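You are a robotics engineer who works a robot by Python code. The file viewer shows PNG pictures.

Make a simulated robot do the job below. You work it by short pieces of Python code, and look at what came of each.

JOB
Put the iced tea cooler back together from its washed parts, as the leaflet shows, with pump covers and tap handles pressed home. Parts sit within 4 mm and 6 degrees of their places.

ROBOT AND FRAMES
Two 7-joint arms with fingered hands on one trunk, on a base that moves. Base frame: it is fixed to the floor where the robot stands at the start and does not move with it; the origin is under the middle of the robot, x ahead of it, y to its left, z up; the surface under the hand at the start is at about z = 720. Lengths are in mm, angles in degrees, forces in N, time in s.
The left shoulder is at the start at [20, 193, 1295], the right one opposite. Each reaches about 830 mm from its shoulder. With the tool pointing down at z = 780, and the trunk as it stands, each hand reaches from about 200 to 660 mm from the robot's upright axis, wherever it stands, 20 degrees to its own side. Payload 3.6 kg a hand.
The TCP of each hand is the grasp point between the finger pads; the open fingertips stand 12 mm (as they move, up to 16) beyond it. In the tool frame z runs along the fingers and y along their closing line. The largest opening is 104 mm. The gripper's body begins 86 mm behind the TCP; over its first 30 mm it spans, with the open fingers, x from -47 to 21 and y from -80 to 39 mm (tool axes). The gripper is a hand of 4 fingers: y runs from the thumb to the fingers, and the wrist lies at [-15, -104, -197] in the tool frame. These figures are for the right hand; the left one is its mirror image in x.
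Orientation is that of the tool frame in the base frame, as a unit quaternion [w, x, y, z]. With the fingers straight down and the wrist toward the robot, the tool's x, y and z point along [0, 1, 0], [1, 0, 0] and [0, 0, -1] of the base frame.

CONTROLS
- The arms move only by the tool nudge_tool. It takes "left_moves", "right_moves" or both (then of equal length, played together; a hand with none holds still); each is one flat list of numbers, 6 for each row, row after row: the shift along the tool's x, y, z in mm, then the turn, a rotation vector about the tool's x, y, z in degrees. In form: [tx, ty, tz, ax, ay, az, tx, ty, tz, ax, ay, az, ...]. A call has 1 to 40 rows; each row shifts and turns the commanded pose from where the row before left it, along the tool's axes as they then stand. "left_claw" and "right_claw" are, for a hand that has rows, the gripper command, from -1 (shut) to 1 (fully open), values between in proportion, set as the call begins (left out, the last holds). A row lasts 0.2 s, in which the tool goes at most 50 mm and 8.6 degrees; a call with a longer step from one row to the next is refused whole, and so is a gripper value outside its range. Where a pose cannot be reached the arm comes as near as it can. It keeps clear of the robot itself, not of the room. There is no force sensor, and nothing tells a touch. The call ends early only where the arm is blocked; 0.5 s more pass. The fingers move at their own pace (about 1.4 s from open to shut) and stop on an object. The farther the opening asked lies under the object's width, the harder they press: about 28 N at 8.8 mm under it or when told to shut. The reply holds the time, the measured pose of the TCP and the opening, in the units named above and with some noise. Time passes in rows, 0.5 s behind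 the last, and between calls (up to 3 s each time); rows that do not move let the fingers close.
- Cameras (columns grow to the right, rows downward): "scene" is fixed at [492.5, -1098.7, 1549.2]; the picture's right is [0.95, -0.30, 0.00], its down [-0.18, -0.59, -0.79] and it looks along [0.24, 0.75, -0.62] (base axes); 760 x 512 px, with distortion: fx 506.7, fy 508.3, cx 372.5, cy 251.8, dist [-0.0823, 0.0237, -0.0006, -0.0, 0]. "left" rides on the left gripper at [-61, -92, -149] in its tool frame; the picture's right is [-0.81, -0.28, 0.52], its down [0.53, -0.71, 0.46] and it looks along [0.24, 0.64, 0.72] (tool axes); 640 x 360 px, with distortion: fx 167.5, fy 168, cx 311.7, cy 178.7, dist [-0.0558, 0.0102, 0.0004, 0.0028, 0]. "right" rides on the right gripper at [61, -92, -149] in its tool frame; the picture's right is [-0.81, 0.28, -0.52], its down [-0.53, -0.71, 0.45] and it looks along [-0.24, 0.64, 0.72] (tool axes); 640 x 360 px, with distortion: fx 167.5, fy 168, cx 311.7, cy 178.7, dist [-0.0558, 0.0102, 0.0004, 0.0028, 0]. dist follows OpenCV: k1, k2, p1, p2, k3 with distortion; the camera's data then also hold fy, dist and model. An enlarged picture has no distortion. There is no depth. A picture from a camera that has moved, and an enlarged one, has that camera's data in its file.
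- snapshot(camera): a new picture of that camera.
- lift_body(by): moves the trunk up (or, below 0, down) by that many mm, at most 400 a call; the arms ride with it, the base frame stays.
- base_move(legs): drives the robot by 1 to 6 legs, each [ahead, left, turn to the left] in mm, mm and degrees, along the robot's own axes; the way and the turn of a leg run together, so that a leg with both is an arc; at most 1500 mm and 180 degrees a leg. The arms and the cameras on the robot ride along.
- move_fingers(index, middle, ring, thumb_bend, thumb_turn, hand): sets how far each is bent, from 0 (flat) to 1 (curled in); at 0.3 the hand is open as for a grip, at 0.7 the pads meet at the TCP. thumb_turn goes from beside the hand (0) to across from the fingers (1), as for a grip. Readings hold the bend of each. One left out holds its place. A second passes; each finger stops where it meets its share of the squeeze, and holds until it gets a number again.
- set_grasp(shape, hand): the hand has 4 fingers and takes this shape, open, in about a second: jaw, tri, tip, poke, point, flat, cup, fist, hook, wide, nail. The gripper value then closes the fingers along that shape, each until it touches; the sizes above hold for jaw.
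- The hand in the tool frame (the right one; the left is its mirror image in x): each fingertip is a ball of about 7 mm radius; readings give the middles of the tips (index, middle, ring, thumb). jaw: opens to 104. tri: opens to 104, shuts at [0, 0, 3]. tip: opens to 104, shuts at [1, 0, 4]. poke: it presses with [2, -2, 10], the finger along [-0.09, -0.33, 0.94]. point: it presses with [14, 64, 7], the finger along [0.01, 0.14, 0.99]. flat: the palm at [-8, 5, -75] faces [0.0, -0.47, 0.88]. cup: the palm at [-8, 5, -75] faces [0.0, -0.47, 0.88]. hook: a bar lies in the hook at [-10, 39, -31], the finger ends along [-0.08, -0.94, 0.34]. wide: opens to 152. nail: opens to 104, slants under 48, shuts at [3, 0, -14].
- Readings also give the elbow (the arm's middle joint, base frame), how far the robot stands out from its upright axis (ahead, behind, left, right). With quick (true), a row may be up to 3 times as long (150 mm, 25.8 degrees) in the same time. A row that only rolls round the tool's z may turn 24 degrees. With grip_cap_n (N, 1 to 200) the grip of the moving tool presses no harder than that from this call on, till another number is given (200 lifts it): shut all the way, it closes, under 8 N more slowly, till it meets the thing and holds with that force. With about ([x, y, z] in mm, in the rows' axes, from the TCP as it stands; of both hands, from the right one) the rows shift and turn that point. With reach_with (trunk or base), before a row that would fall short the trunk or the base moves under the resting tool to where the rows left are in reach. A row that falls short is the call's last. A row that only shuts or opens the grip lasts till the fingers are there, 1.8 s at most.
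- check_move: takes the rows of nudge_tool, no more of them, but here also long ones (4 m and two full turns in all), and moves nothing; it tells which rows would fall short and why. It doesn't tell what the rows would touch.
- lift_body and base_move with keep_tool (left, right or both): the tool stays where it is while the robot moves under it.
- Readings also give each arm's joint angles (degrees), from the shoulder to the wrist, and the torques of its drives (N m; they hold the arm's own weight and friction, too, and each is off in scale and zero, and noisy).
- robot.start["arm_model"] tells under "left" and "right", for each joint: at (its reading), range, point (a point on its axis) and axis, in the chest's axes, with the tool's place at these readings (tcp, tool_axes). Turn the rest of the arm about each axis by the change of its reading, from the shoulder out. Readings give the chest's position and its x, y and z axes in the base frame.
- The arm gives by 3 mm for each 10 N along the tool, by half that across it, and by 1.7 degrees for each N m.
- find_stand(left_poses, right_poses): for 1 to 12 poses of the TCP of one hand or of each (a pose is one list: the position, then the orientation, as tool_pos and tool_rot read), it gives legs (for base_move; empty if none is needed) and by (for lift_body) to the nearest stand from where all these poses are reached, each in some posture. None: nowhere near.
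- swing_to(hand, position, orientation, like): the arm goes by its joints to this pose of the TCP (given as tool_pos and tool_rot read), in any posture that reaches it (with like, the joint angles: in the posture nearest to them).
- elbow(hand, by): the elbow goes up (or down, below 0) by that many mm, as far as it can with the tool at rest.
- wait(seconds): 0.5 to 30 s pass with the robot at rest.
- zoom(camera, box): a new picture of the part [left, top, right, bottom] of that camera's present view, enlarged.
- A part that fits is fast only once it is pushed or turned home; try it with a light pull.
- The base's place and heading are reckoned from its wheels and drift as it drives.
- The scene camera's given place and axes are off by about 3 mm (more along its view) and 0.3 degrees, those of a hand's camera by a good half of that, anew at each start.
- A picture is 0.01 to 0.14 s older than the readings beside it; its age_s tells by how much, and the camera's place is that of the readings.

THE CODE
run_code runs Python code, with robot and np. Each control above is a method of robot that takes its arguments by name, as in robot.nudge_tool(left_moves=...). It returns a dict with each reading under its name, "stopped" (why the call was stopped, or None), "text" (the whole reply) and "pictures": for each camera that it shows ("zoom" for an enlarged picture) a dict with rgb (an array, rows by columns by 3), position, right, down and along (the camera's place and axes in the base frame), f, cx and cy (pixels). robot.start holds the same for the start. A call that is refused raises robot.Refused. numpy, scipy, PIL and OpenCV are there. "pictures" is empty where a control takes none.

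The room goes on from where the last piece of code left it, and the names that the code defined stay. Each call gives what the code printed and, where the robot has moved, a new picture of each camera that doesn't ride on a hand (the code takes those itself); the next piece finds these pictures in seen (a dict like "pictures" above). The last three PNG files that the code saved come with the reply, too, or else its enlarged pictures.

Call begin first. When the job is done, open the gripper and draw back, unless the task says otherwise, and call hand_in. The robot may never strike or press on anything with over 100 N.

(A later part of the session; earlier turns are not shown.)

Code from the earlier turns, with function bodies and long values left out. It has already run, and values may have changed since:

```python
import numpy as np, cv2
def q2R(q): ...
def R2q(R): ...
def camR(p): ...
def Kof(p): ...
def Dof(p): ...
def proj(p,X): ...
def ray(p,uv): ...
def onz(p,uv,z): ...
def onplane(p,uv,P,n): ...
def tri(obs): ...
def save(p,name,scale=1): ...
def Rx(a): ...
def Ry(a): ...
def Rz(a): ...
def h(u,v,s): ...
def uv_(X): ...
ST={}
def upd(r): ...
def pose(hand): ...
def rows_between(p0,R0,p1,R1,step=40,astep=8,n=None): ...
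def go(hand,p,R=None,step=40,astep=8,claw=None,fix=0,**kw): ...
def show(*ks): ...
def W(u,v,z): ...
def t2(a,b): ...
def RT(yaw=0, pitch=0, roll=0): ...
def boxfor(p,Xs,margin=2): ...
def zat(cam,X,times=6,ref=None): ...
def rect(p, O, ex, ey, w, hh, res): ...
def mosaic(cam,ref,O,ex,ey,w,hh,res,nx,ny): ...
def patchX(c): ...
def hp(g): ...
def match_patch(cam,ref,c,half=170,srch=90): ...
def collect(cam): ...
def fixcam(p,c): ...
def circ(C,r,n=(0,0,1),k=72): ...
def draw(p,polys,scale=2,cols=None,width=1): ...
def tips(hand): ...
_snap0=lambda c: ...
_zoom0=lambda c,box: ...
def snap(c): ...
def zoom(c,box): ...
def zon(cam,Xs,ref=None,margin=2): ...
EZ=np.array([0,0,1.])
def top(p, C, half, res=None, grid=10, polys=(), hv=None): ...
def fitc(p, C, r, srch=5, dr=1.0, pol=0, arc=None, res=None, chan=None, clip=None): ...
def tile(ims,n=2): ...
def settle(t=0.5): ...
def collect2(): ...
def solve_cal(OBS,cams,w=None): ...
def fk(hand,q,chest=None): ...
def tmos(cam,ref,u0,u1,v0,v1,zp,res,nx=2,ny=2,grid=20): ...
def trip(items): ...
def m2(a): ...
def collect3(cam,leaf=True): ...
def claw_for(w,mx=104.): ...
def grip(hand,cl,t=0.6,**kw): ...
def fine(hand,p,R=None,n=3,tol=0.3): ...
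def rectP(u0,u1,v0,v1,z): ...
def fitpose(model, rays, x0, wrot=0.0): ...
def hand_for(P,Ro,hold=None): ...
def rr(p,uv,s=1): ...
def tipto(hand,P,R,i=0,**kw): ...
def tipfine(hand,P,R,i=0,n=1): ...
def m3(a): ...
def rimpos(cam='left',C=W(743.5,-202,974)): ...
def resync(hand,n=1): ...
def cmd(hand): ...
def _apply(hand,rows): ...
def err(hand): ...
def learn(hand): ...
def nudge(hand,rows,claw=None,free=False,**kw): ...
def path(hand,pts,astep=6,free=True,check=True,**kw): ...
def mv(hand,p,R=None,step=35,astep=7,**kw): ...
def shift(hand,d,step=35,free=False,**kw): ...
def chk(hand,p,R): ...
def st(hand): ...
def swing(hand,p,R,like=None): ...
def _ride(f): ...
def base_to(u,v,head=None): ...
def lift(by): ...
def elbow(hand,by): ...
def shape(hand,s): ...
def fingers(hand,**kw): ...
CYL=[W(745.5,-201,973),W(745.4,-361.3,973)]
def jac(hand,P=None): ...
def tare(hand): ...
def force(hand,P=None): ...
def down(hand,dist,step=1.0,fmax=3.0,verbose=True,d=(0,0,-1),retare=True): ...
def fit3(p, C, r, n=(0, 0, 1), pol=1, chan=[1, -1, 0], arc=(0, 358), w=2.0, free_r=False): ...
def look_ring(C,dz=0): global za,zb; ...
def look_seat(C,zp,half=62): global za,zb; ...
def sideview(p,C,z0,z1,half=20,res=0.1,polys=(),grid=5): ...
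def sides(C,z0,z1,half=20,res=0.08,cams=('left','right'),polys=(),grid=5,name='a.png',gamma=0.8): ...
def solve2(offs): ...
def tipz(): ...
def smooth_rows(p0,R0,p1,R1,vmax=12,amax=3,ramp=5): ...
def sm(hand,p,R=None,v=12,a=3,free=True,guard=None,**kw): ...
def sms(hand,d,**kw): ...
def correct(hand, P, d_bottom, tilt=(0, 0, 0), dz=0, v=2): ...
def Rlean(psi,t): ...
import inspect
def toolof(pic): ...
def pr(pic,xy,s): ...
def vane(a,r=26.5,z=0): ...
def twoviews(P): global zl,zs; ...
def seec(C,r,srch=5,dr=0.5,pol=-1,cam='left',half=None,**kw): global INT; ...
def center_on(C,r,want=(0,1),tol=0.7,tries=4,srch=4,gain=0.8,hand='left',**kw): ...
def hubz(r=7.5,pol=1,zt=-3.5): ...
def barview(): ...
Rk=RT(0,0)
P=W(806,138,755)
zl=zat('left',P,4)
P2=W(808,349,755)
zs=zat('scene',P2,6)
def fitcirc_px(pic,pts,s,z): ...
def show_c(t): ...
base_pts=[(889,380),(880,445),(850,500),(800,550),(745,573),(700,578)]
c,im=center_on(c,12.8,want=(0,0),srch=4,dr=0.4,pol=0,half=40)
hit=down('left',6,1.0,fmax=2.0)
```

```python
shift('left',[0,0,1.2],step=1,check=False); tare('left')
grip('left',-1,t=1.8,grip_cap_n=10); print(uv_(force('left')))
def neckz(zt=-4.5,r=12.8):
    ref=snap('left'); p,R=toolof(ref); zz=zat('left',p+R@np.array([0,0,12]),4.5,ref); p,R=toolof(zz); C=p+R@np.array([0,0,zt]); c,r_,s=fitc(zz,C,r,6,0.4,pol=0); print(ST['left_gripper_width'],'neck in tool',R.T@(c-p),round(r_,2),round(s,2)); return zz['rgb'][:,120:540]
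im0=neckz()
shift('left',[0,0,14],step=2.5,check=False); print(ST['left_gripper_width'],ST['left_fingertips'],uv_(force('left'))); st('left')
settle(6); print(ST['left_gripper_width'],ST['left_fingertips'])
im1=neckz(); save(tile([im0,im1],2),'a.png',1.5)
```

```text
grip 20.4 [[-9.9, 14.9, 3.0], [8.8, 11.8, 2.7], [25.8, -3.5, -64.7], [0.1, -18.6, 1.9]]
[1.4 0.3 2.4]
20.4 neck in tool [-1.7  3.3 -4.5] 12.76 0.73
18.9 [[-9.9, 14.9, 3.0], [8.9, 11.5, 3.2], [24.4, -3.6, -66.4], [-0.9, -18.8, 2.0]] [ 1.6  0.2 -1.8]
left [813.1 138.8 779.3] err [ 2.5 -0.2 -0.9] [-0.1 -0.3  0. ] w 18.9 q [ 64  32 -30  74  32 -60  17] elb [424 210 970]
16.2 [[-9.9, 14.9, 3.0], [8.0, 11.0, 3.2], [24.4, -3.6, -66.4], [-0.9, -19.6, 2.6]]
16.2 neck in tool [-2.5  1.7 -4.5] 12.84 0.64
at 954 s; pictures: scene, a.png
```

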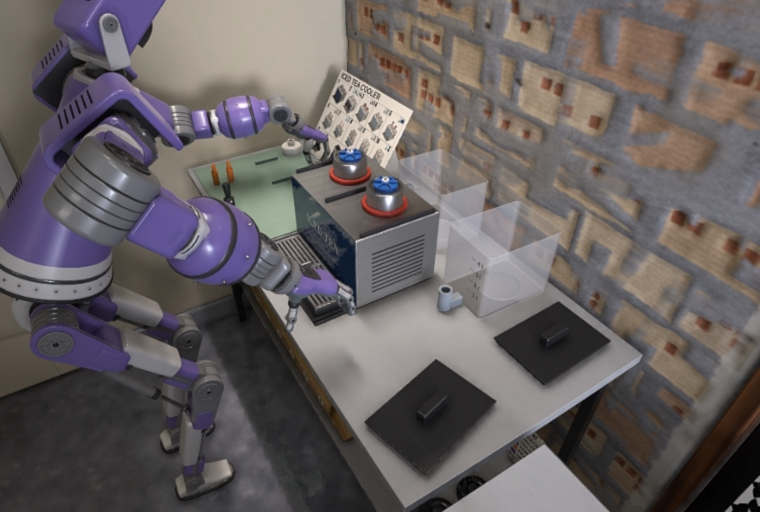

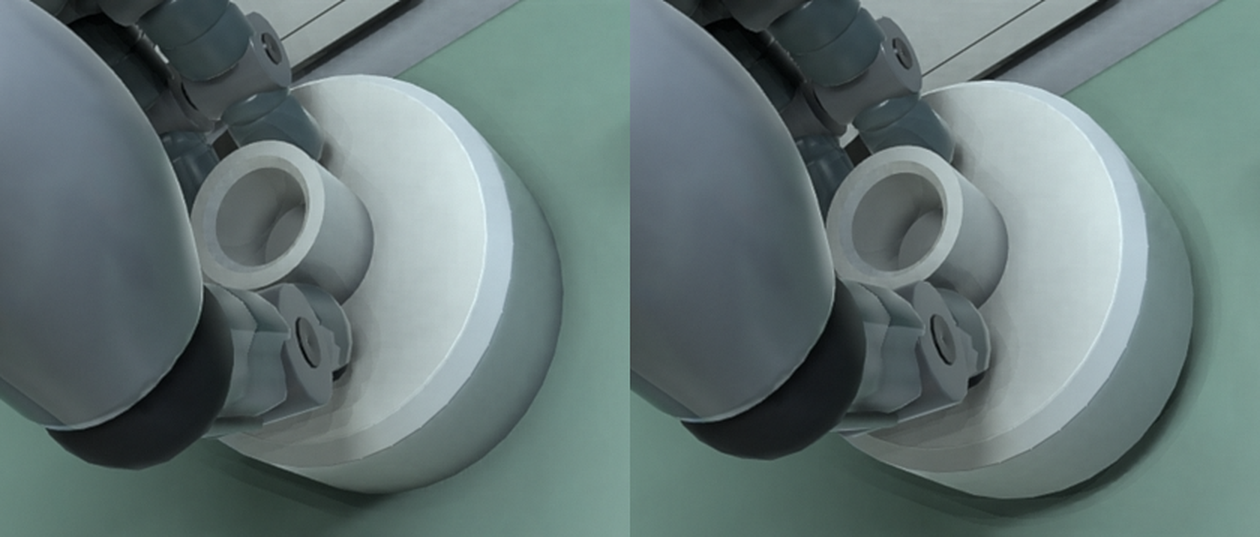

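```python
p0,R0=cmd('left')
sm('left',p0+W(-30,50,6),v=15); print(ST['left_gripper_width'],ST['left_fingertips'])
sm('left',p0+W(-60,110,6),v=15); print(ST['left_gripper_width'],ST['left_fingertips'])
settle(8); print(ST['left_gripper_width'],ST['left_fingertips'])
im2=neckz(); save(tile([im1,im2],2),'a.png',1.5)
sides(pose('left')[0],725,800,half=48,res=0.15,cams=('scene',),name='b.png')
```

```text
16.2 [[-9.9, 14.9, 3.0], [8.0, 11.0, 3.2], [24.4, -3.6, -66.4], [-0.9, -19.6, 2.6]]
16.2 [[-9.9, 14.9, 3.0], [8.0, 11.0, 3.2], [24.4, -3.6, -66.4], [-0.9, -19.6, 2.6]]
17.9 [[-9.9, 14.9, 3.0], [7.6, 11.6, 3.9], [24.4, -3.6, -66.4], [-0.7, -19.3, 2.4]]
17.9 neck in tool [-2.6  2.4 -4.5] 12.67 0.65
at 967 s; pictures: scene, a.png, b.png
```

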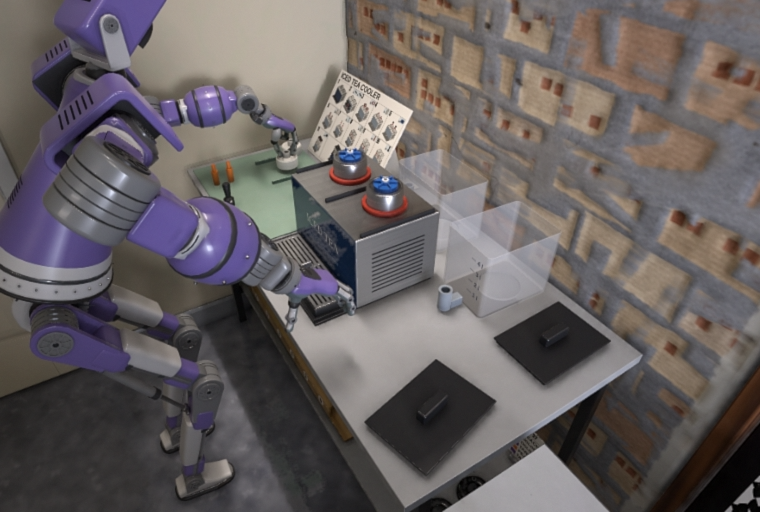

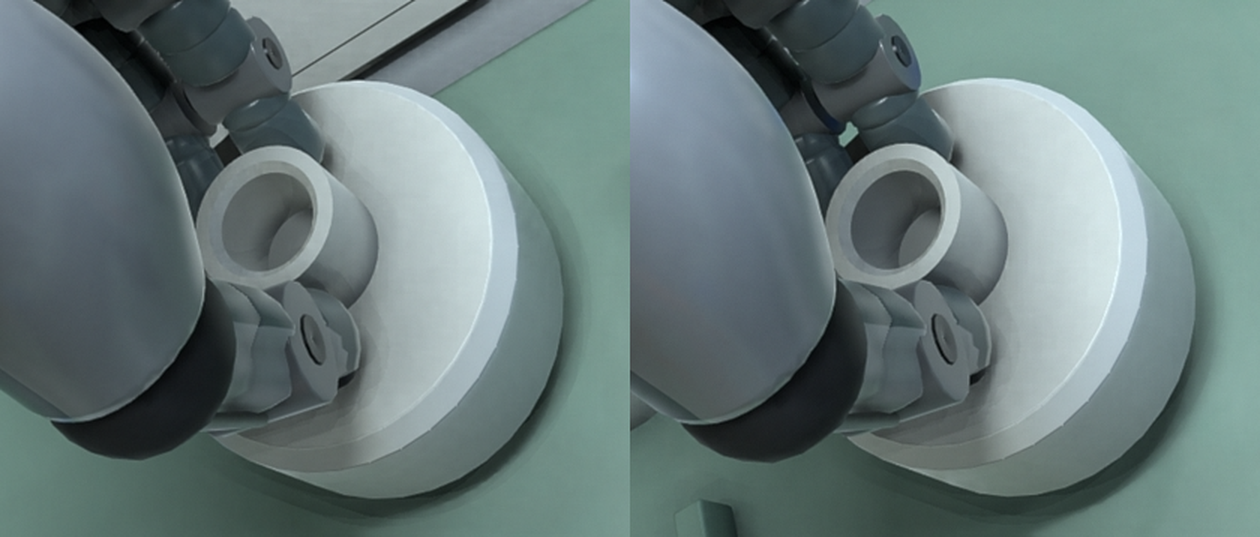

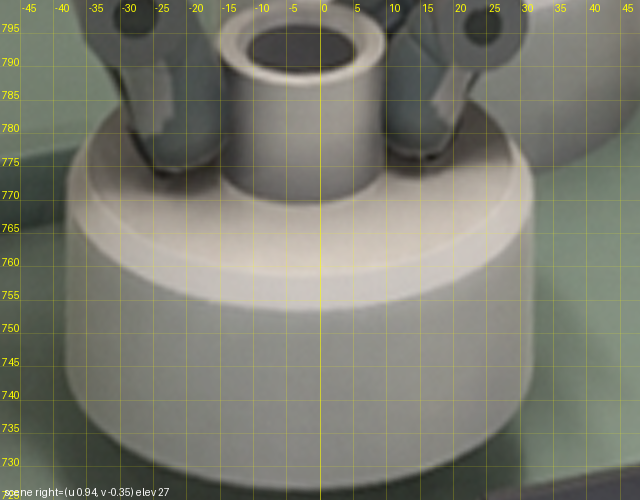

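```python
Rk=RT(-20,0)
sm('left',W(680,130,945),Rk,v=14,guard=12); st('left')
lift(110); st('left'); print(ST['left_fingertips'])
shift('right',[0,0,-100],step=25)
Rk=RT(-35,0); neck=np.array([-2.3,0,0])
Tt=np.r_[CYL[0][:2],0]; pt=Tt-Rk@neck; pt[2]=1055
sm('left',pt,Rk,v=14,guard=12); pt[2]=1040; sm('left',pt,Rk,v=5,guard=12); st('left'); print(ST['left_fingertips'])
sides(Tt,940,1055,half=50,res=0.14,cams=('left','scene'))
```

```text
left [679.7 130.4 944.1] err [-0.2  0.4 -0.7] [ 0.1 -0.3  0.1] w 17.9 q [ 58  58 -20 116  60 -78  15] elb [ 354  314 1033]
chest [ 175.  -136.2 1299.6]
left [ 681.4  130.9 1051.6] err [0. 0. 0.] [0. 0. 0.] w 17.9 q [ 50  51 -27 104  58 -76   9] elb [ 339  293 1150]
[[-9.9, 14.9, 3.0], [7.6, 11.6, 3.9], [24.4, -3.6, -66.4], [-0.5, -20.1, 2.8]]
left [ 746.4 -198.7 1041.5] err [-0.3  0.2  1. ] [0.1 0.  0. ] w 17.9 q [ 70   5 -49  74  38 -76  13] elb [ 471   65 1149]
[[-9.9, 14.9, 3.0], [7.6, 11.6, 3.9], [24.4, -3.6, -66.4], [-0.8, -19.0, 3.3]]
at 984 s; pictures: scene, a.png
```

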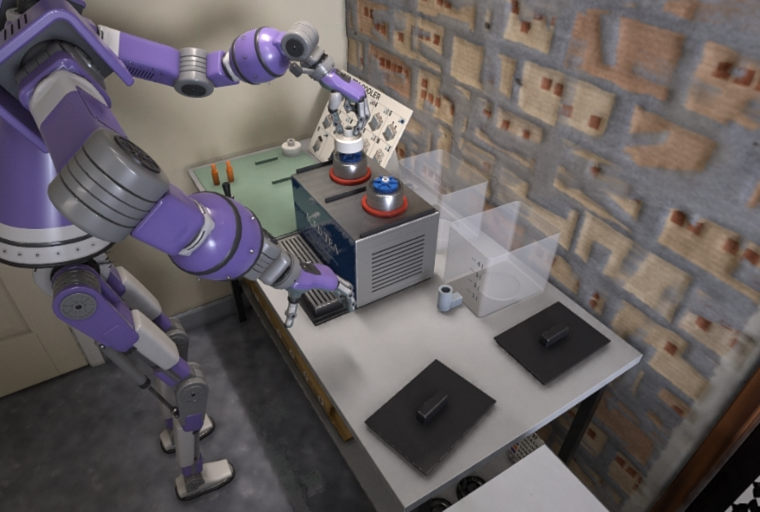

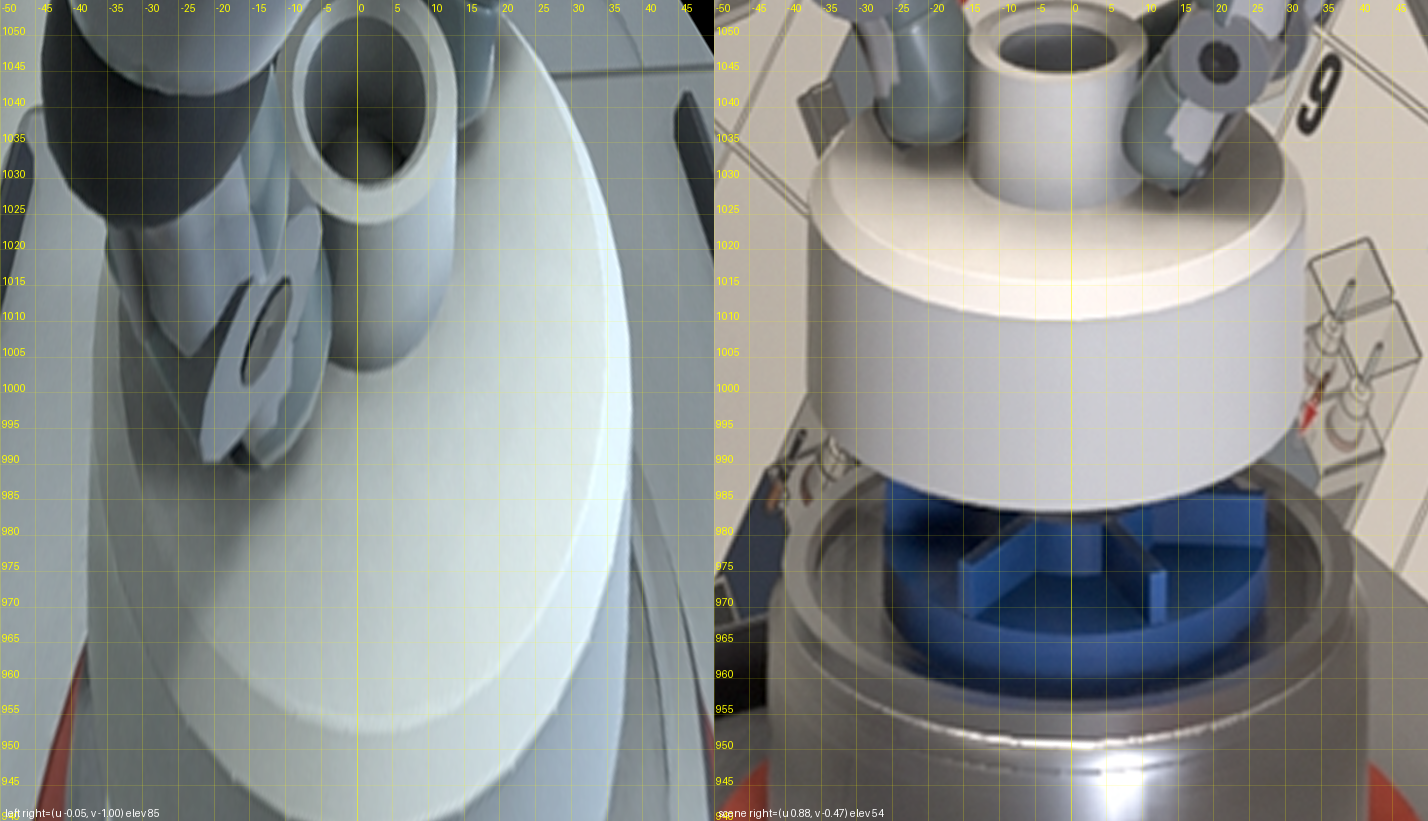

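```python
def coverview(Tt,zsh):
    global zl
    zl=zon('left',np.vstack([circ(np.r_[Tt[:2],930],56),circ(np.r_[Tt[:2],zsh+20],38)]))
    c1,r1,s1=fitc(zl,np.r_[Tt[:2],zsh],32,5,1.0,pol=0); print('shoulder',uv_(c1),r1,s1)
    c2,r2,s2=fitc(zl,np.r_[Tt[:2],zsh+17],12.5,5,0.5,pol=0); print('neck',uv_(c2),r2,s2)
    polys=[circ(c1,r1),circ(c2,r2),circ(np.r_[Tt[:2],973.5],36.5),circ(np.r_[Tt[:2],973.5],39.5),circ(np.r_[Tt[:2],926],53)]
    save(tile([draw(zl,[],2),draw(zl,polys,2)],1),'b.png')
coverview(Tt,1030)
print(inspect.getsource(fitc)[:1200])
```

```text
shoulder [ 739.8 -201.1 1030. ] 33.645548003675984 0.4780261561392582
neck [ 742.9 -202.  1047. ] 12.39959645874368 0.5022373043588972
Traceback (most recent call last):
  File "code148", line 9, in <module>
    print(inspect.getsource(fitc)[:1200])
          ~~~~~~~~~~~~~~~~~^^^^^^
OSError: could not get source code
at 984 s; pictures: b.png
```

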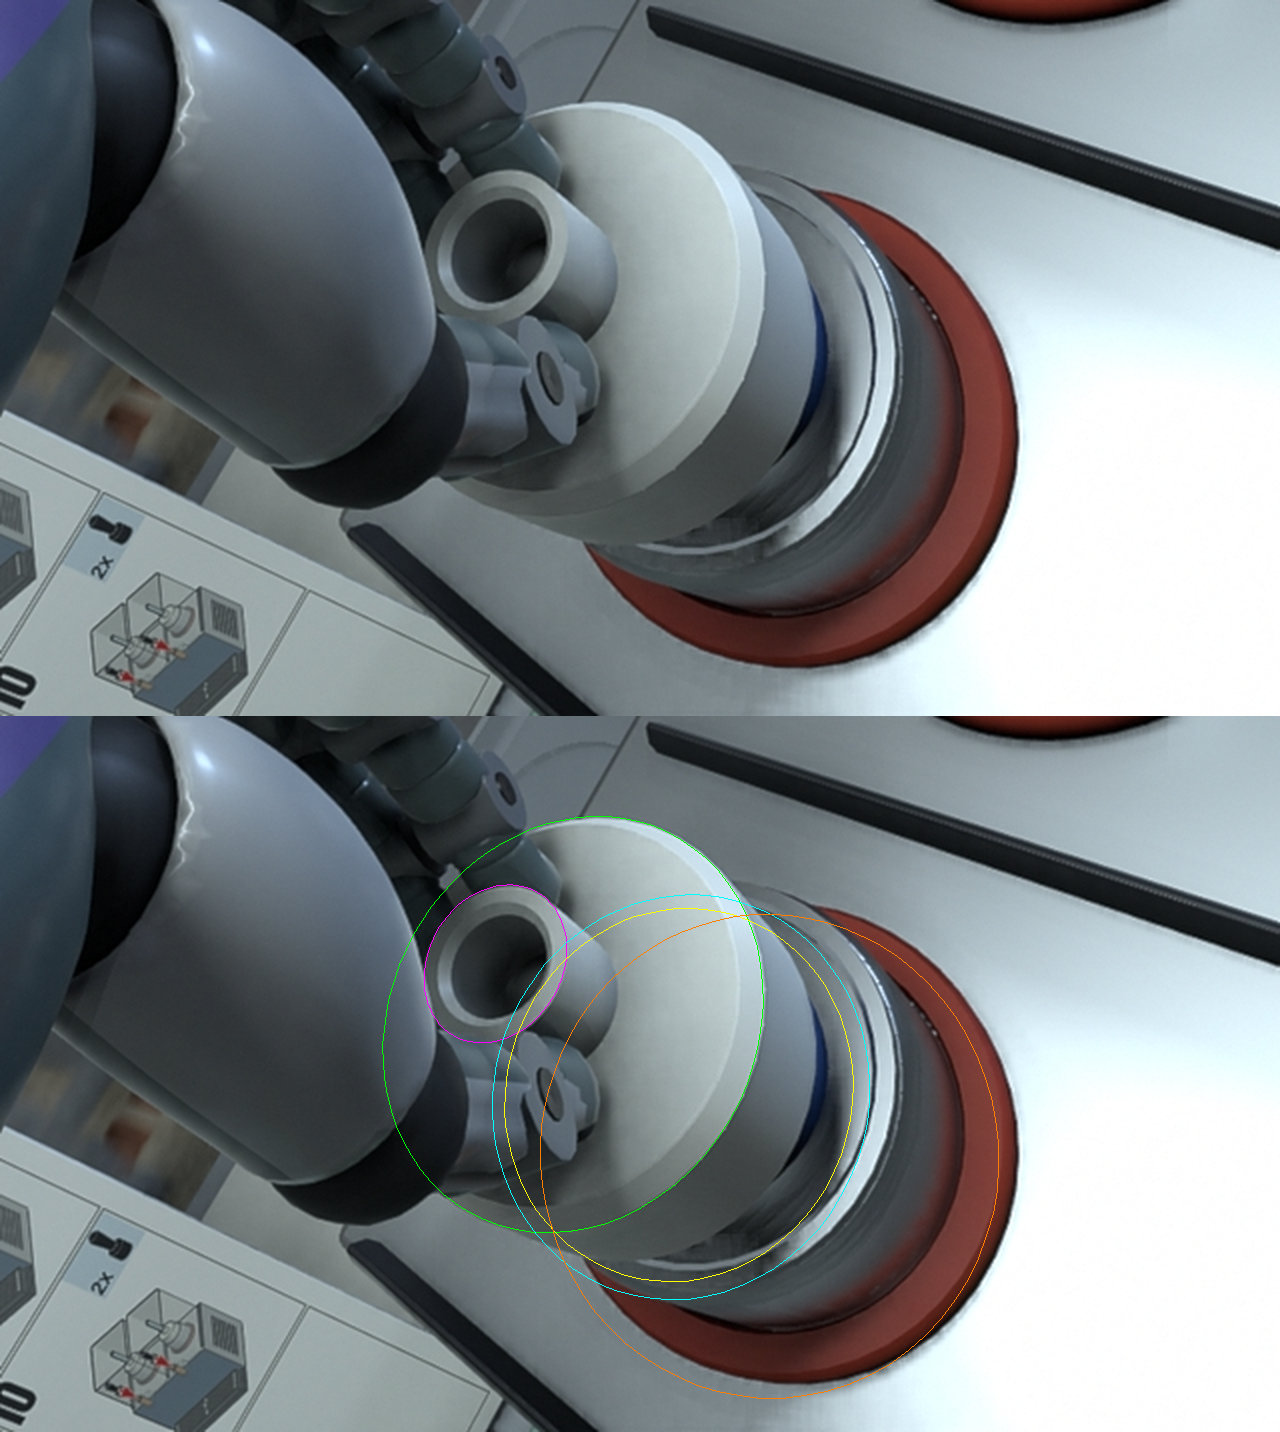

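```python
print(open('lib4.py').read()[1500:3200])
show_c(fitcirc_px(zl,[(872,340),(866,395),(850,440),(822,482),(735,541),(690,548),(650,545),(858,272),(835,235)],2,973.5))
show_c(fitcirc_px(zl,[(1018,440),(1005,345),(950,255),(880,210),(1000,530),(950,605),(880,650),(800,666),(700,648),(630,600)],2,925))
for z in [1024,1026,1028]:
    show_c(fitcirc_px(zl,[(765,280),(755,200),(720,140),(680,113),(750,365),(700,440),(640,488),(560,515)],2,z))
```

```text
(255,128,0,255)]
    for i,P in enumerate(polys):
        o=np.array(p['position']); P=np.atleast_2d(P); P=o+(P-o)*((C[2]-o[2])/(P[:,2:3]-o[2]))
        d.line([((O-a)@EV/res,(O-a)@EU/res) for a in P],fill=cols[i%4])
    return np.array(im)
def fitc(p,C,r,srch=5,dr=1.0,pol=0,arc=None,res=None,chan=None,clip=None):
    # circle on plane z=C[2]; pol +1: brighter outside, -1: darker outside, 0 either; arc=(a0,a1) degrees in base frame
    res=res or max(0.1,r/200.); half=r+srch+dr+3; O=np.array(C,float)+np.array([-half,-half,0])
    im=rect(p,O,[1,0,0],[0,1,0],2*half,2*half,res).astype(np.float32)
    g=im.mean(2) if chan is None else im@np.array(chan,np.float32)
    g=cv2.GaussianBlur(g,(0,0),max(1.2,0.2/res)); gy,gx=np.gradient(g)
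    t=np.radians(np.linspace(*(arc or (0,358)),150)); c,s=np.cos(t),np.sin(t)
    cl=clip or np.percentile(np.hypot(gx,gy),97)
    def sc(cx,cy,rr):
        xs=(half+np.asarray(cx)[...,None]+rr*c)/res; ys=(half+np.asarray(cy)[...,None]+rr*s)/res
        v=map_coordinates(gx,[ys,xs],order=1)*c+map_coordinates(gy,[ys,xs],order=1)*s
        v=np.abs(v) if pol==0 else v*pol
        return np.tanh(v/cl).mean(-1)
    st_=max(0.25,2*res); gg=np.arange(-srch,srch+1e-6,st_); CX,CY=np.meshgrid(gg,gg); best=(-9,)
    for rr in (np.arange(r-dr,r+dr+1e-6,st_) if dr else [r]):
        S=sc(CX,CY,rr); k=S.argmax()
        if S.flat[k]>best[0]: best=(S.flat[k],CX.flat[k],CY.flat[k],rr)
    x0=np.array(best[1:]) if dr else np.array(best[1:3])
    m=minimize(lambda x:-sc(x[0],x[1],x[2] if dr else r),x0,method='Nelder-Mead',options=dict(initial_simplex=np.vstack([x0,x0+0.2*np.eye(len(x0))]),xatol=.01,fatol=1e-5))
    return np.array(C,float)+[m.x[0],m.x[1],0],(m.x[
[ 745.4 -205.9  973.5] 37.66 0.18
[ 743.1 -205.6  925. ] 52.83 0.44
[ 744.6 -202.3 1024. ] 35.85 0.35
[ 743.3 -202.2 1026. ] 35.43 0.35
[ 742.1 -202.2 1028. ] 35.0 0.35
at 984 s; pictures: none, as the robot has not moved
```

```python
sms('left',W(0.2,-3.6,0),v=2,free=False)
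tare('left'); sms('left',[0,0,-20],v=3,free=False); st('left'); print(uv_(force('left')))
def coverfit(Tt,zsh):
    global zl
    zl=zon('left',np.vstack([circ(np.r_[Tt[:2],930],56),circ(np.r_[Tt[:2],zsh+20],38)]))
    c1,r1,s1=fitc(zl,np.r_[Tt[:2],zsh],35,6,0.4,pol=0); print('shoulder',uv_(c1),r1,s1)
    c2,r2,s2=fitc(zl,np.r_[Tt[:2],925],52.8,7,0.5,pol=1); print('gasket',uv_(c2),r2,s2)
    save(draw(zl,[circ(c1,r1),circ(c2,r2)],2),'b.png')
coverfit(Tt,1006.5)
sides(Tt,935,1035,half=50,res=0.14,cams=('left','scene'))
```

```text
left [ 747.5 -201.8 1019.4] err [ 0.7  0.8 -1.1] [0.1 0.  0. ] w 17.1 q [ 69   5 -50  73  37 -73  12] elb [ 468   66 1141]
[-0.2  0.3  0.5]
shoulder [ 741.8 -203.9 1006.5] 34.09691632946041 0.4665448450227543
gasket [ 743.4 -204.7  925. ] 52.72525879384759 0.5070351673819438
at 988 s; pictures: scene, b.png, a.png
```

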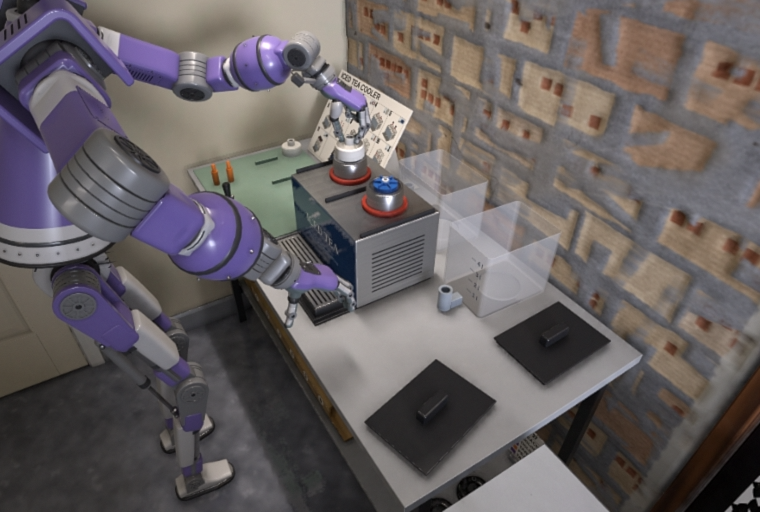

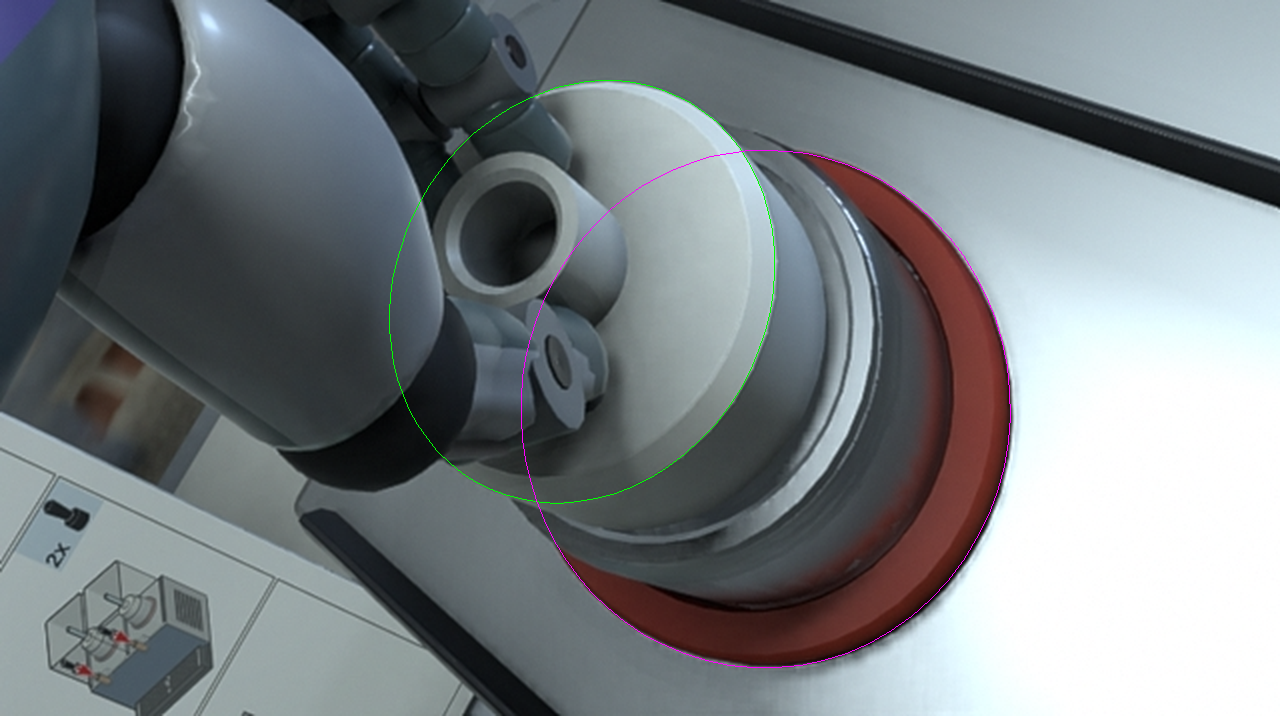

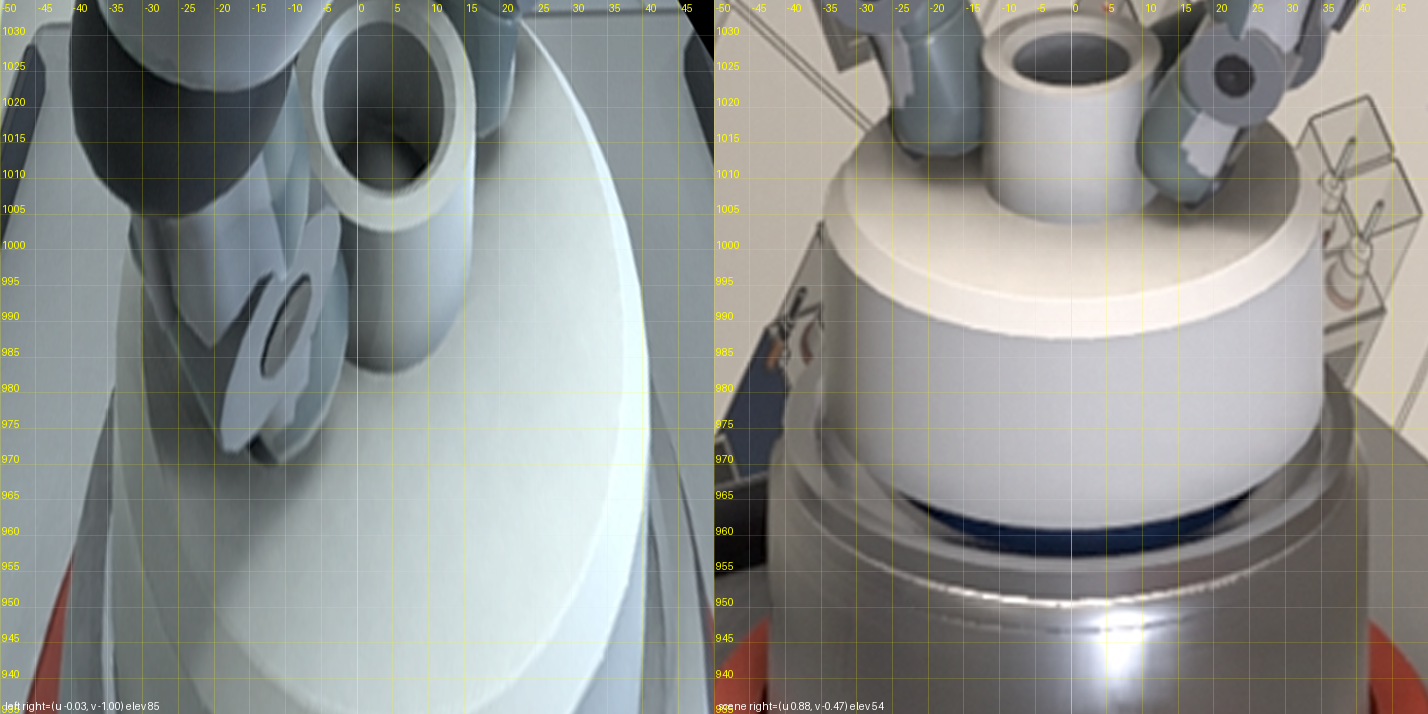

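```python
shift('left',W(-0.9,-1.0,-1),step=1,check=False)
hit=down('left',12,1.0,fmax=4.0); print(hit,ST['left_gripper_width'],ST['left_fingertips'])
coverfit(Tt,1000)
sides(Tt,935,1035,half=50,res=0.14,cams=('left','scene'))
```

```text
cmd z 1018.5 z 1018.6 err [-1.5  1.   0.1] F [-0.8  0.8  0.7]
  cmd z 1017.5 z 1018.4 err [-1.4  1.1  0.9] F [-0.   0.4  0.1]
  cmd z 1016.5 z 1015.5 err [-1.   0.5 -1. ] F [-0.1  0.7 -0.3]
  cmd z 1015.5 z 1015.6 err [-1.   0.4  0.1] F [-0.1  0.5  0.2]
  cmd z 1014.5 z 1015.5 err [0.1 1.7 1. ] F [-0.5  0.7  0.4]
  cmd z 1013.5 z 1013.5 err [ 0.6 -0.8  0. ] F [-0.1  0.7 -0.2]
  cmd z 1012.5 z 1011.9 err [-0.2  0.8 -0.6] F [0.3 0.3 0.2]
  cmd z 1011.5 z 1012.0 err [ 1.1 -0.   0.5] F [0.1 1.7 2. ]
  cmd z 1010.5 z 1011.8 err [1.  0.1 1.3] F [-0.   1.2  2.6]
  cmd z 1009.5 z 1011.7 err [1.1 0.3 2.2] F [-1.2  2.3  4.8]
True 16.9 [[-9.2, 14.0, 4.2], [7.8, 11.1, 3.2], [24.4, -3.6, -66.4], [-0.9, -19.1, 2.7]]
shoulder [ 740.9 -205.9 1000. ] 34.09637983912435 0.49030989179377854
gasket [ 744.1 -204.8  925. ] 52.9128395766801 0.4423476199501309
at 993 s; pictures: scene, b.png, a.png
```

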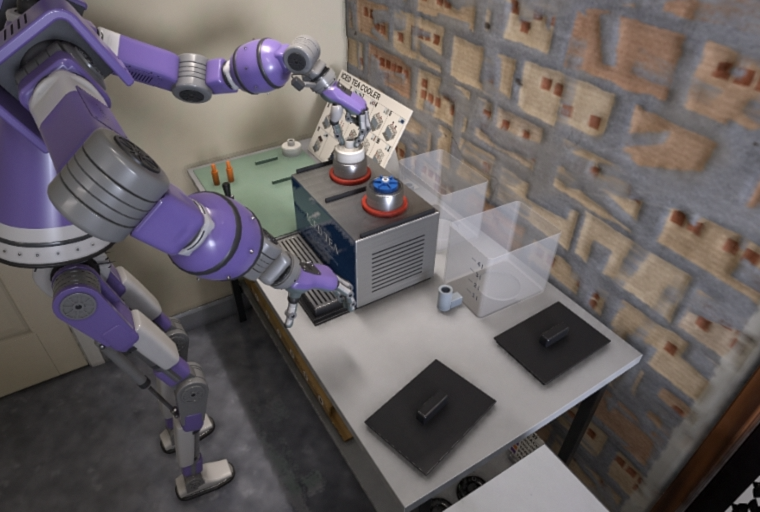

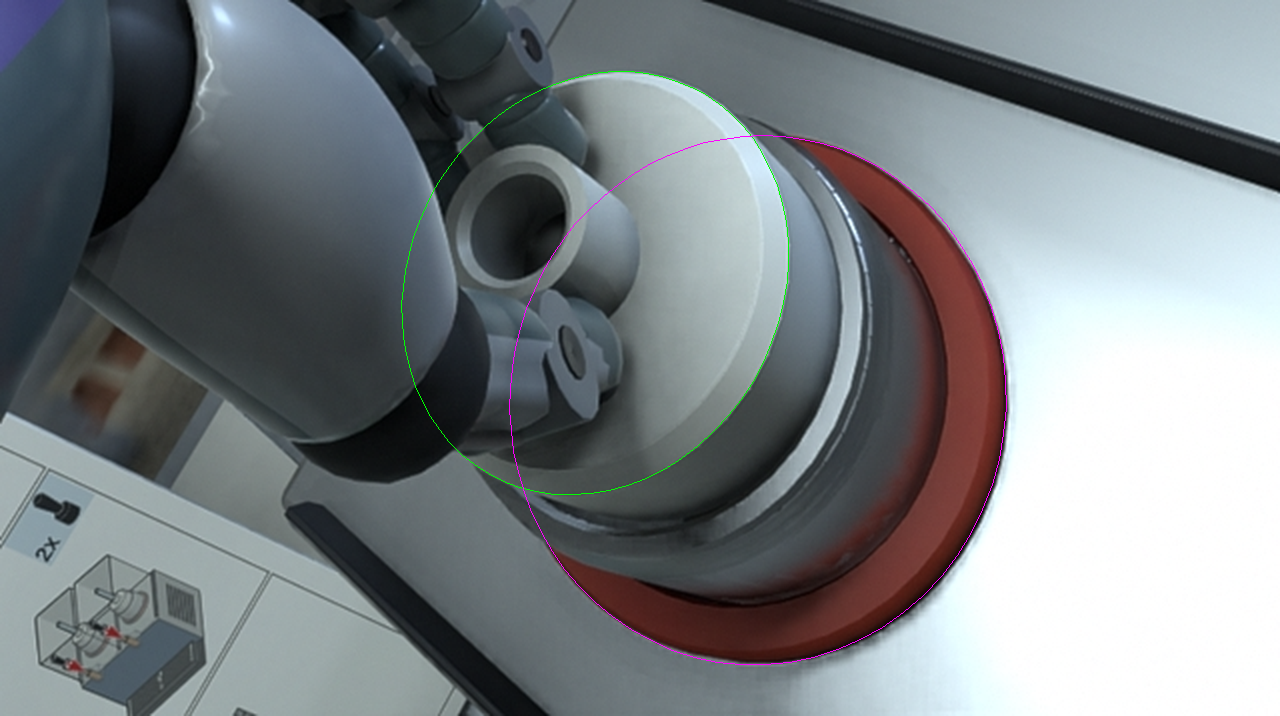

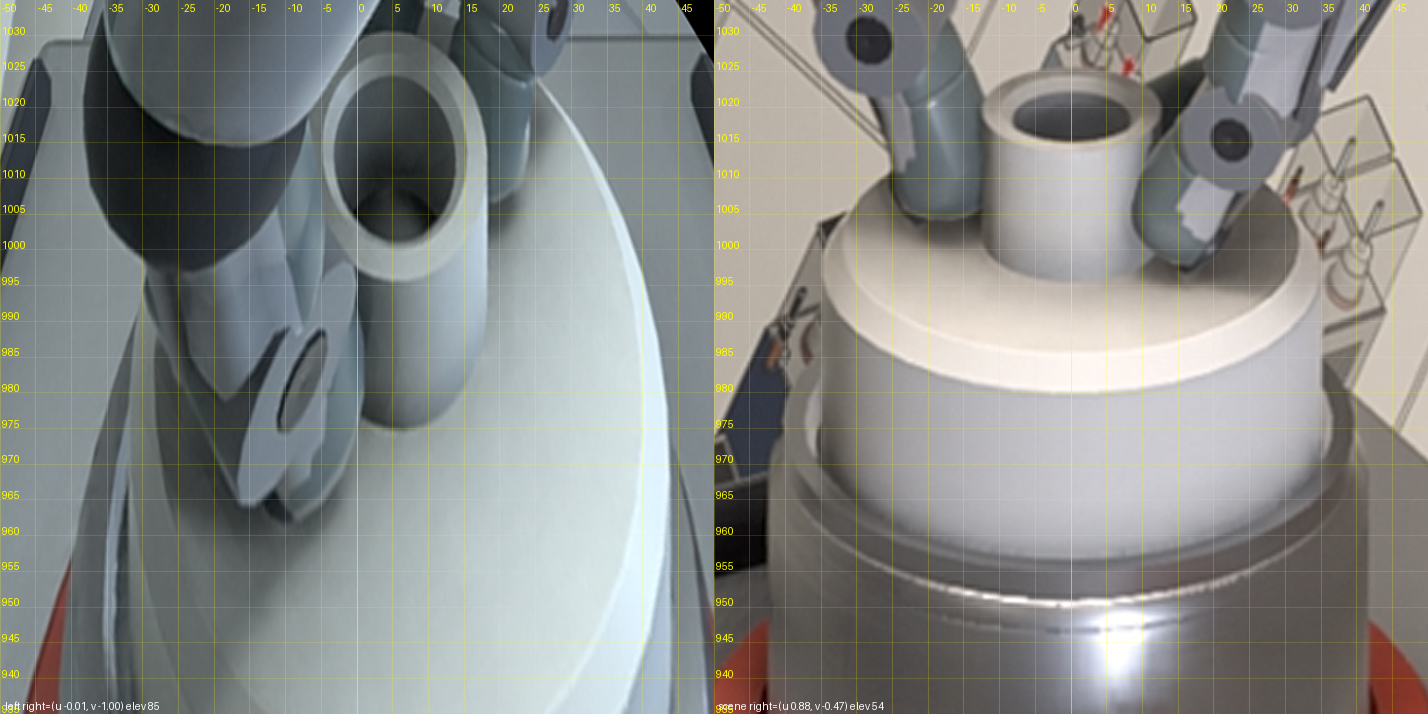

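```python
def sideprof(C,z0,z1,w=4,res=0.05,cam='scene',x0=0):
    zz=zon(cam,np.vstack([circ(np.r_[C[:2],z0],w+10),circ(np.r_[C[:2],z1],w+10)]))
    o=np.array(zz['position']); d=np.r_[(np.array(C)-o)[:2],0]; d/=np.linalg.norm(d); rg=np.cross(d,EZ)
    im=rect(zz,np.r_[C[:2],z1]+rg*(x0-w),rg,-EZ,2*w,z1-z0,res).astype(float)
    return z1-np.arange(im.shape[0])*res, im.mean(1)
def edgez(C,zg,sr=4,pol=-1,**kw):
    # pol=-1: darker below
    z,p=sideprof(C,zg-sr-2,zg+sr+2,**kw); g=np.gradient(cv2.GaussianBlur(p.mean(1)[:,None],(0,0),5)[:,0])*pol
    g[np.abs(z-zg)>sr]=0; k=g.argmax(); return round(z[k],2)
print(edgez(Tt,980.2))
def press(hand,Fmax,step=1.5,maxd=22,meas=None):
    s=0
    while s<maxd:
        shift(hand,[0,0,-step],step=step/2,check=False); s+=step; F=force(hand)
        print('  cmd %.1f z %.1f'%(cmd(hand)[0][2],pose(hand)[0][2]),'F',uv_(F),'w',ST[hand+'_gripper_width'],meas() if meas else '')
        if F[2]>Fmax: break
press('left',30,meas=lambda:edgez(Tt,979))
print(ST['left_fingertips'])
sides(Tt,935,1035,half=50,res=0.14,cams=('left','scene'))
```

```text
980.2
  cmd 1008.0 z 1012.2 F [1.2 2.8 7.9] w 16.9 980.9
  cmd 1006.5 z 1012.1 F [ 0.2  3.6 10.2] w 16.9 980.9
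  cmd 1005.0 z 1012.1 F [-2.2  3.7 13.6] w 16.9 980.9
  cmd 1003.5 z 1012.1 F [-1.3  2.6 14.5] w 16.9 980.9
  cmd 1002.0 z 1012.0 F [-1.7  3.4 16. ] w 16.9 980.9
  cmd 1000.5 z 1012.0 F [-1.6  3.4 15.7] w 16.9 980.9
  cmd 999.0 z 1010.9 F [-2.3  4.4 20.4] w 17.1 980.9
  cmd 997.5 z 1010.9 F [-2.6  5.6 22.8] w 17.2 980.9
  cmd 996.0 z 1010.9 F [-3.9  7.6 26.1] w 17.2 980.9
  cmd 994.5 z 1010.8 F [-3.5  6.6 28.8] w 17.2 980.9
  cmd 993.0 z 1010.8 F [-1.9  5.9 28.6] w 17.2 980.9
  cmd 991.5 z 1010.8 F [-3.4  7.7 32.3] w 17.2 980.9
[[-8.8, 13.7, 4.6], [9.4, 10.9, 3.7], [24.4, -3.6, -66.4], [-0.3, -20.1, 3.0]]
at 1000 s; pictures: scene, a.png
```

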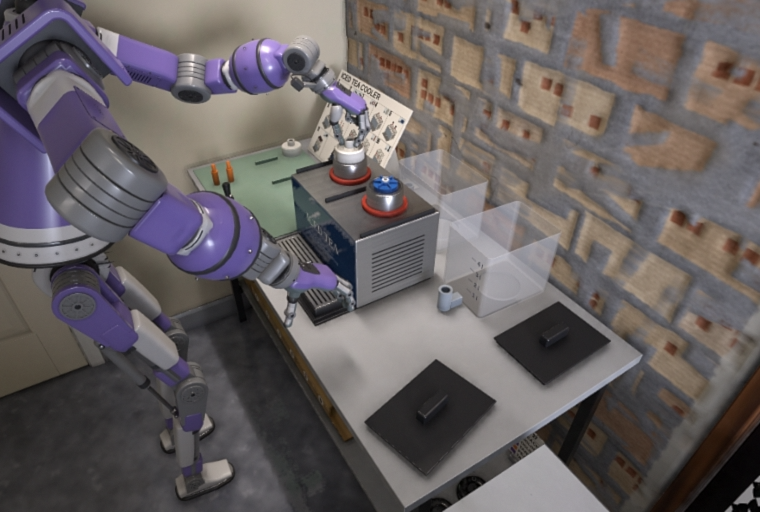

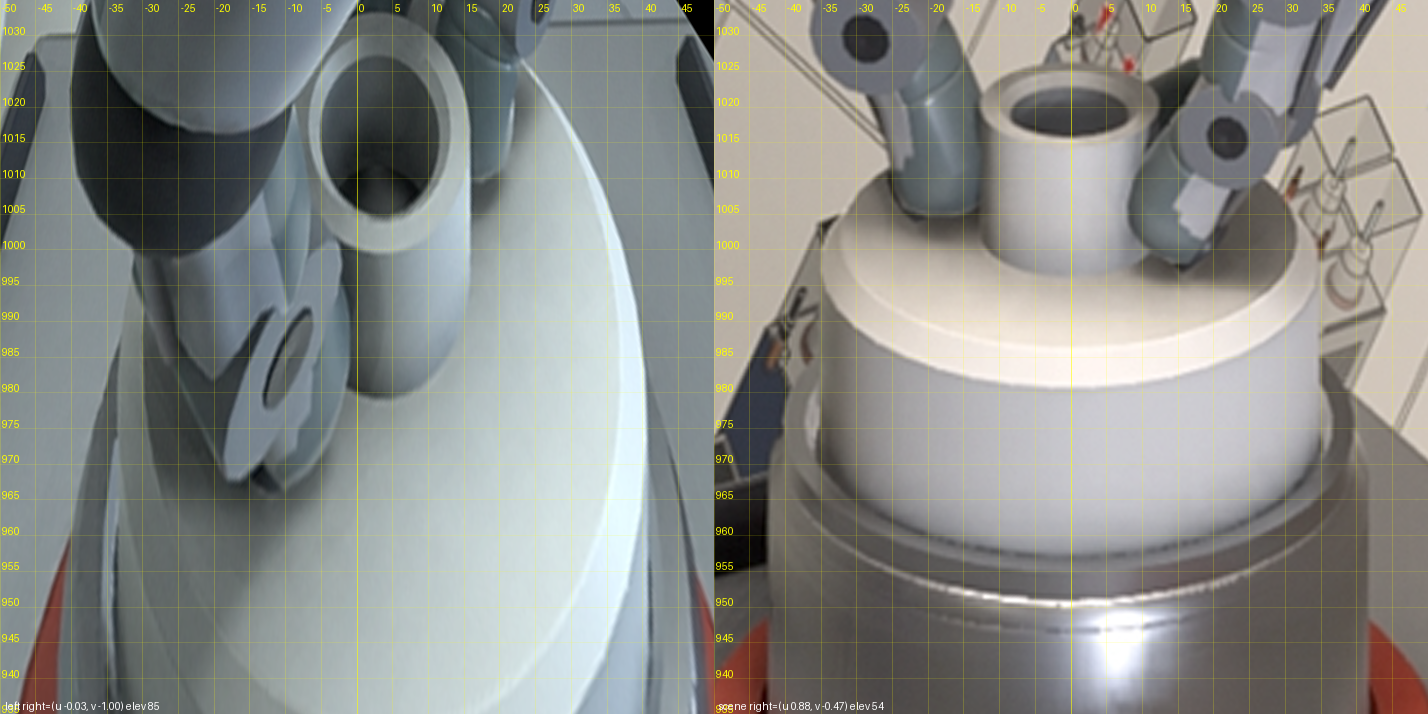

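```python
st('left')
shift('left',[0,0,1012.3-cmd('left')[0][2]],step=3,check=False); st('left'); print(uv_(force('left')),edgez(Tt,980))
for k in range(3):
    shift('left',[0,0,1.2],step=0.6,check=False); print('cmd %.1f z %.1f'%(cmd('left')[0][2],pose('left')[0][2]),uv_(force('left')),edgez(Tt,981),ST['left_gripper_width'])
sides(Tt,935,1035,half=50,res=0.14,cams=('left','scene'))
```

```text
left [ 745.4 -203.9 1010.8] err [-0.6 -0.4 19.3] [-0.2 -0.3  0. ] w 17.2 q [ 68   4 -50  72  36 -72  12] elb [ 465   58 1140]
left [ 746.6 -201.8 1013.9] err [0.6 1.8 1.6] [ 0.2 -0.   0. ] w 16.8 q [ 68   5 -50  73  37 -73  12] elb [ 467   60 1140]
[-1.2  0.7 -4.1] 980.95
cmd 1013.5 z 1014.3 [-0.2  1.6 -4.9] 980.9 14.8
cmd 1014.7 z 1013.7 [ 1.1  0.5 -6. ] 980.9 15.1
cmd 1015.9 z 1019.1 [-0.1  0.4  0.6] 978.25 15.3
at 1005 s; pictures: scene, a.png
```

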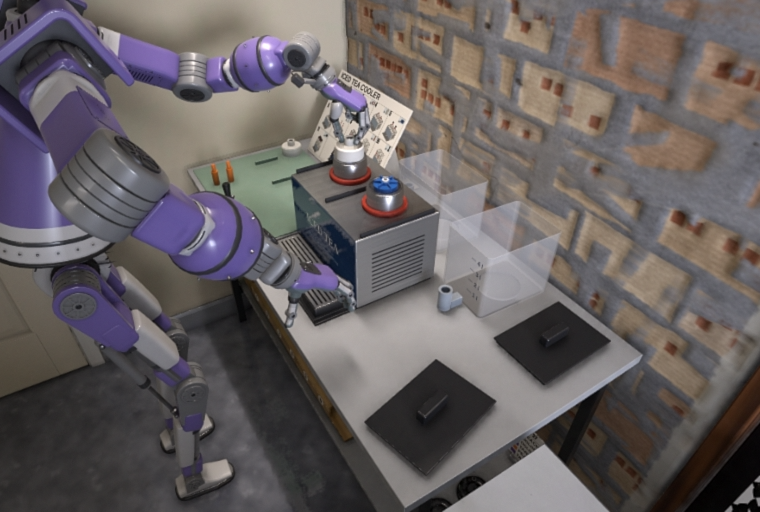

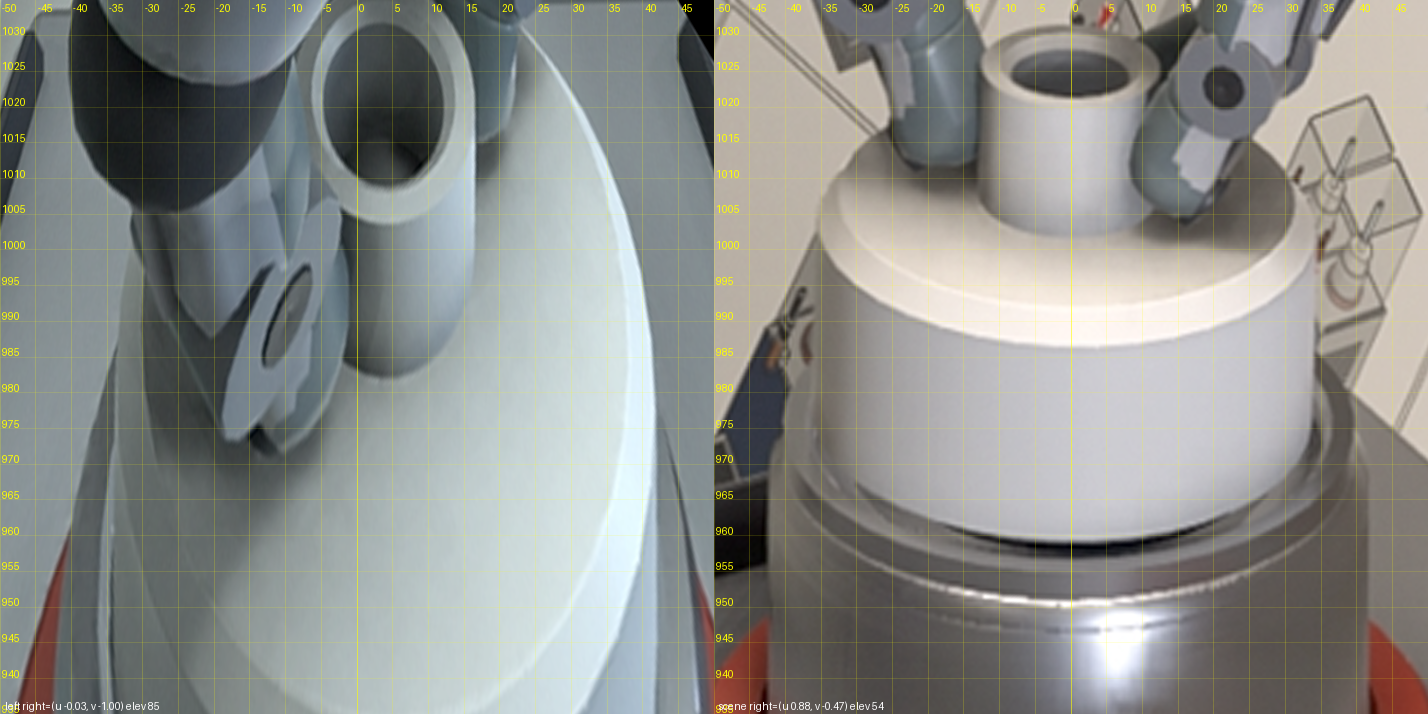

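```python
resync('left',3)
shift('left',W(0.5,0,-4),step=1.5,check=False)
press('left',16,step=1.0,meas=lambda:edgez(Tt,981))
sides(Tt,935,1035,half=50,res=0.14,cams=('left','scene'))
```

```text
cmd 1014.1 z 1012.8 F [-0.4  1.1  1.2] w 15.6 980.35
  cmd 1013.1 z 1012.3 F [-1.1  0.8  2.4] w 15.7 980.65
  cmd 1012.1 z 1012.8 F [2.  0.  3.4] w 15.5 980.9
  cmd 1011.1 z 1012.8 F [0.6 2.1 6.2] w 14.7 980.9
  cmd 1010.1 z 1012.7 F [-1.1  2.5  7.9] w 14.7 980.9
  cmd 1009.1 z 1012.8 F [-0.5  3.2  9.1] w 14.2 980.9
  cmd 1008.1 z 1012.7 F [-2.2  4.1 11.1] w 14.3 980.9
  cmd 1007.1 z 1012.7 F [-2.8  4.5 13. ] w 14.3 980.9
  cmd 1006.1 z 1012.5 F [ 0.4  3.  11.6] w 15.2 980.9
  cmd 1005.1 z 1011.5 F [ 0.4  2.3 13.4] w 16.4 980.9
  cmd 1004.1 z 1011.5 F [-0.   2.4 13.4] w 15.8 980.9
  cmd 1003.1 z 1011.8 F [-1.1  4.4 17.2] w 15.3 980.9
at 1013 s; pictures: scene, a.png
```

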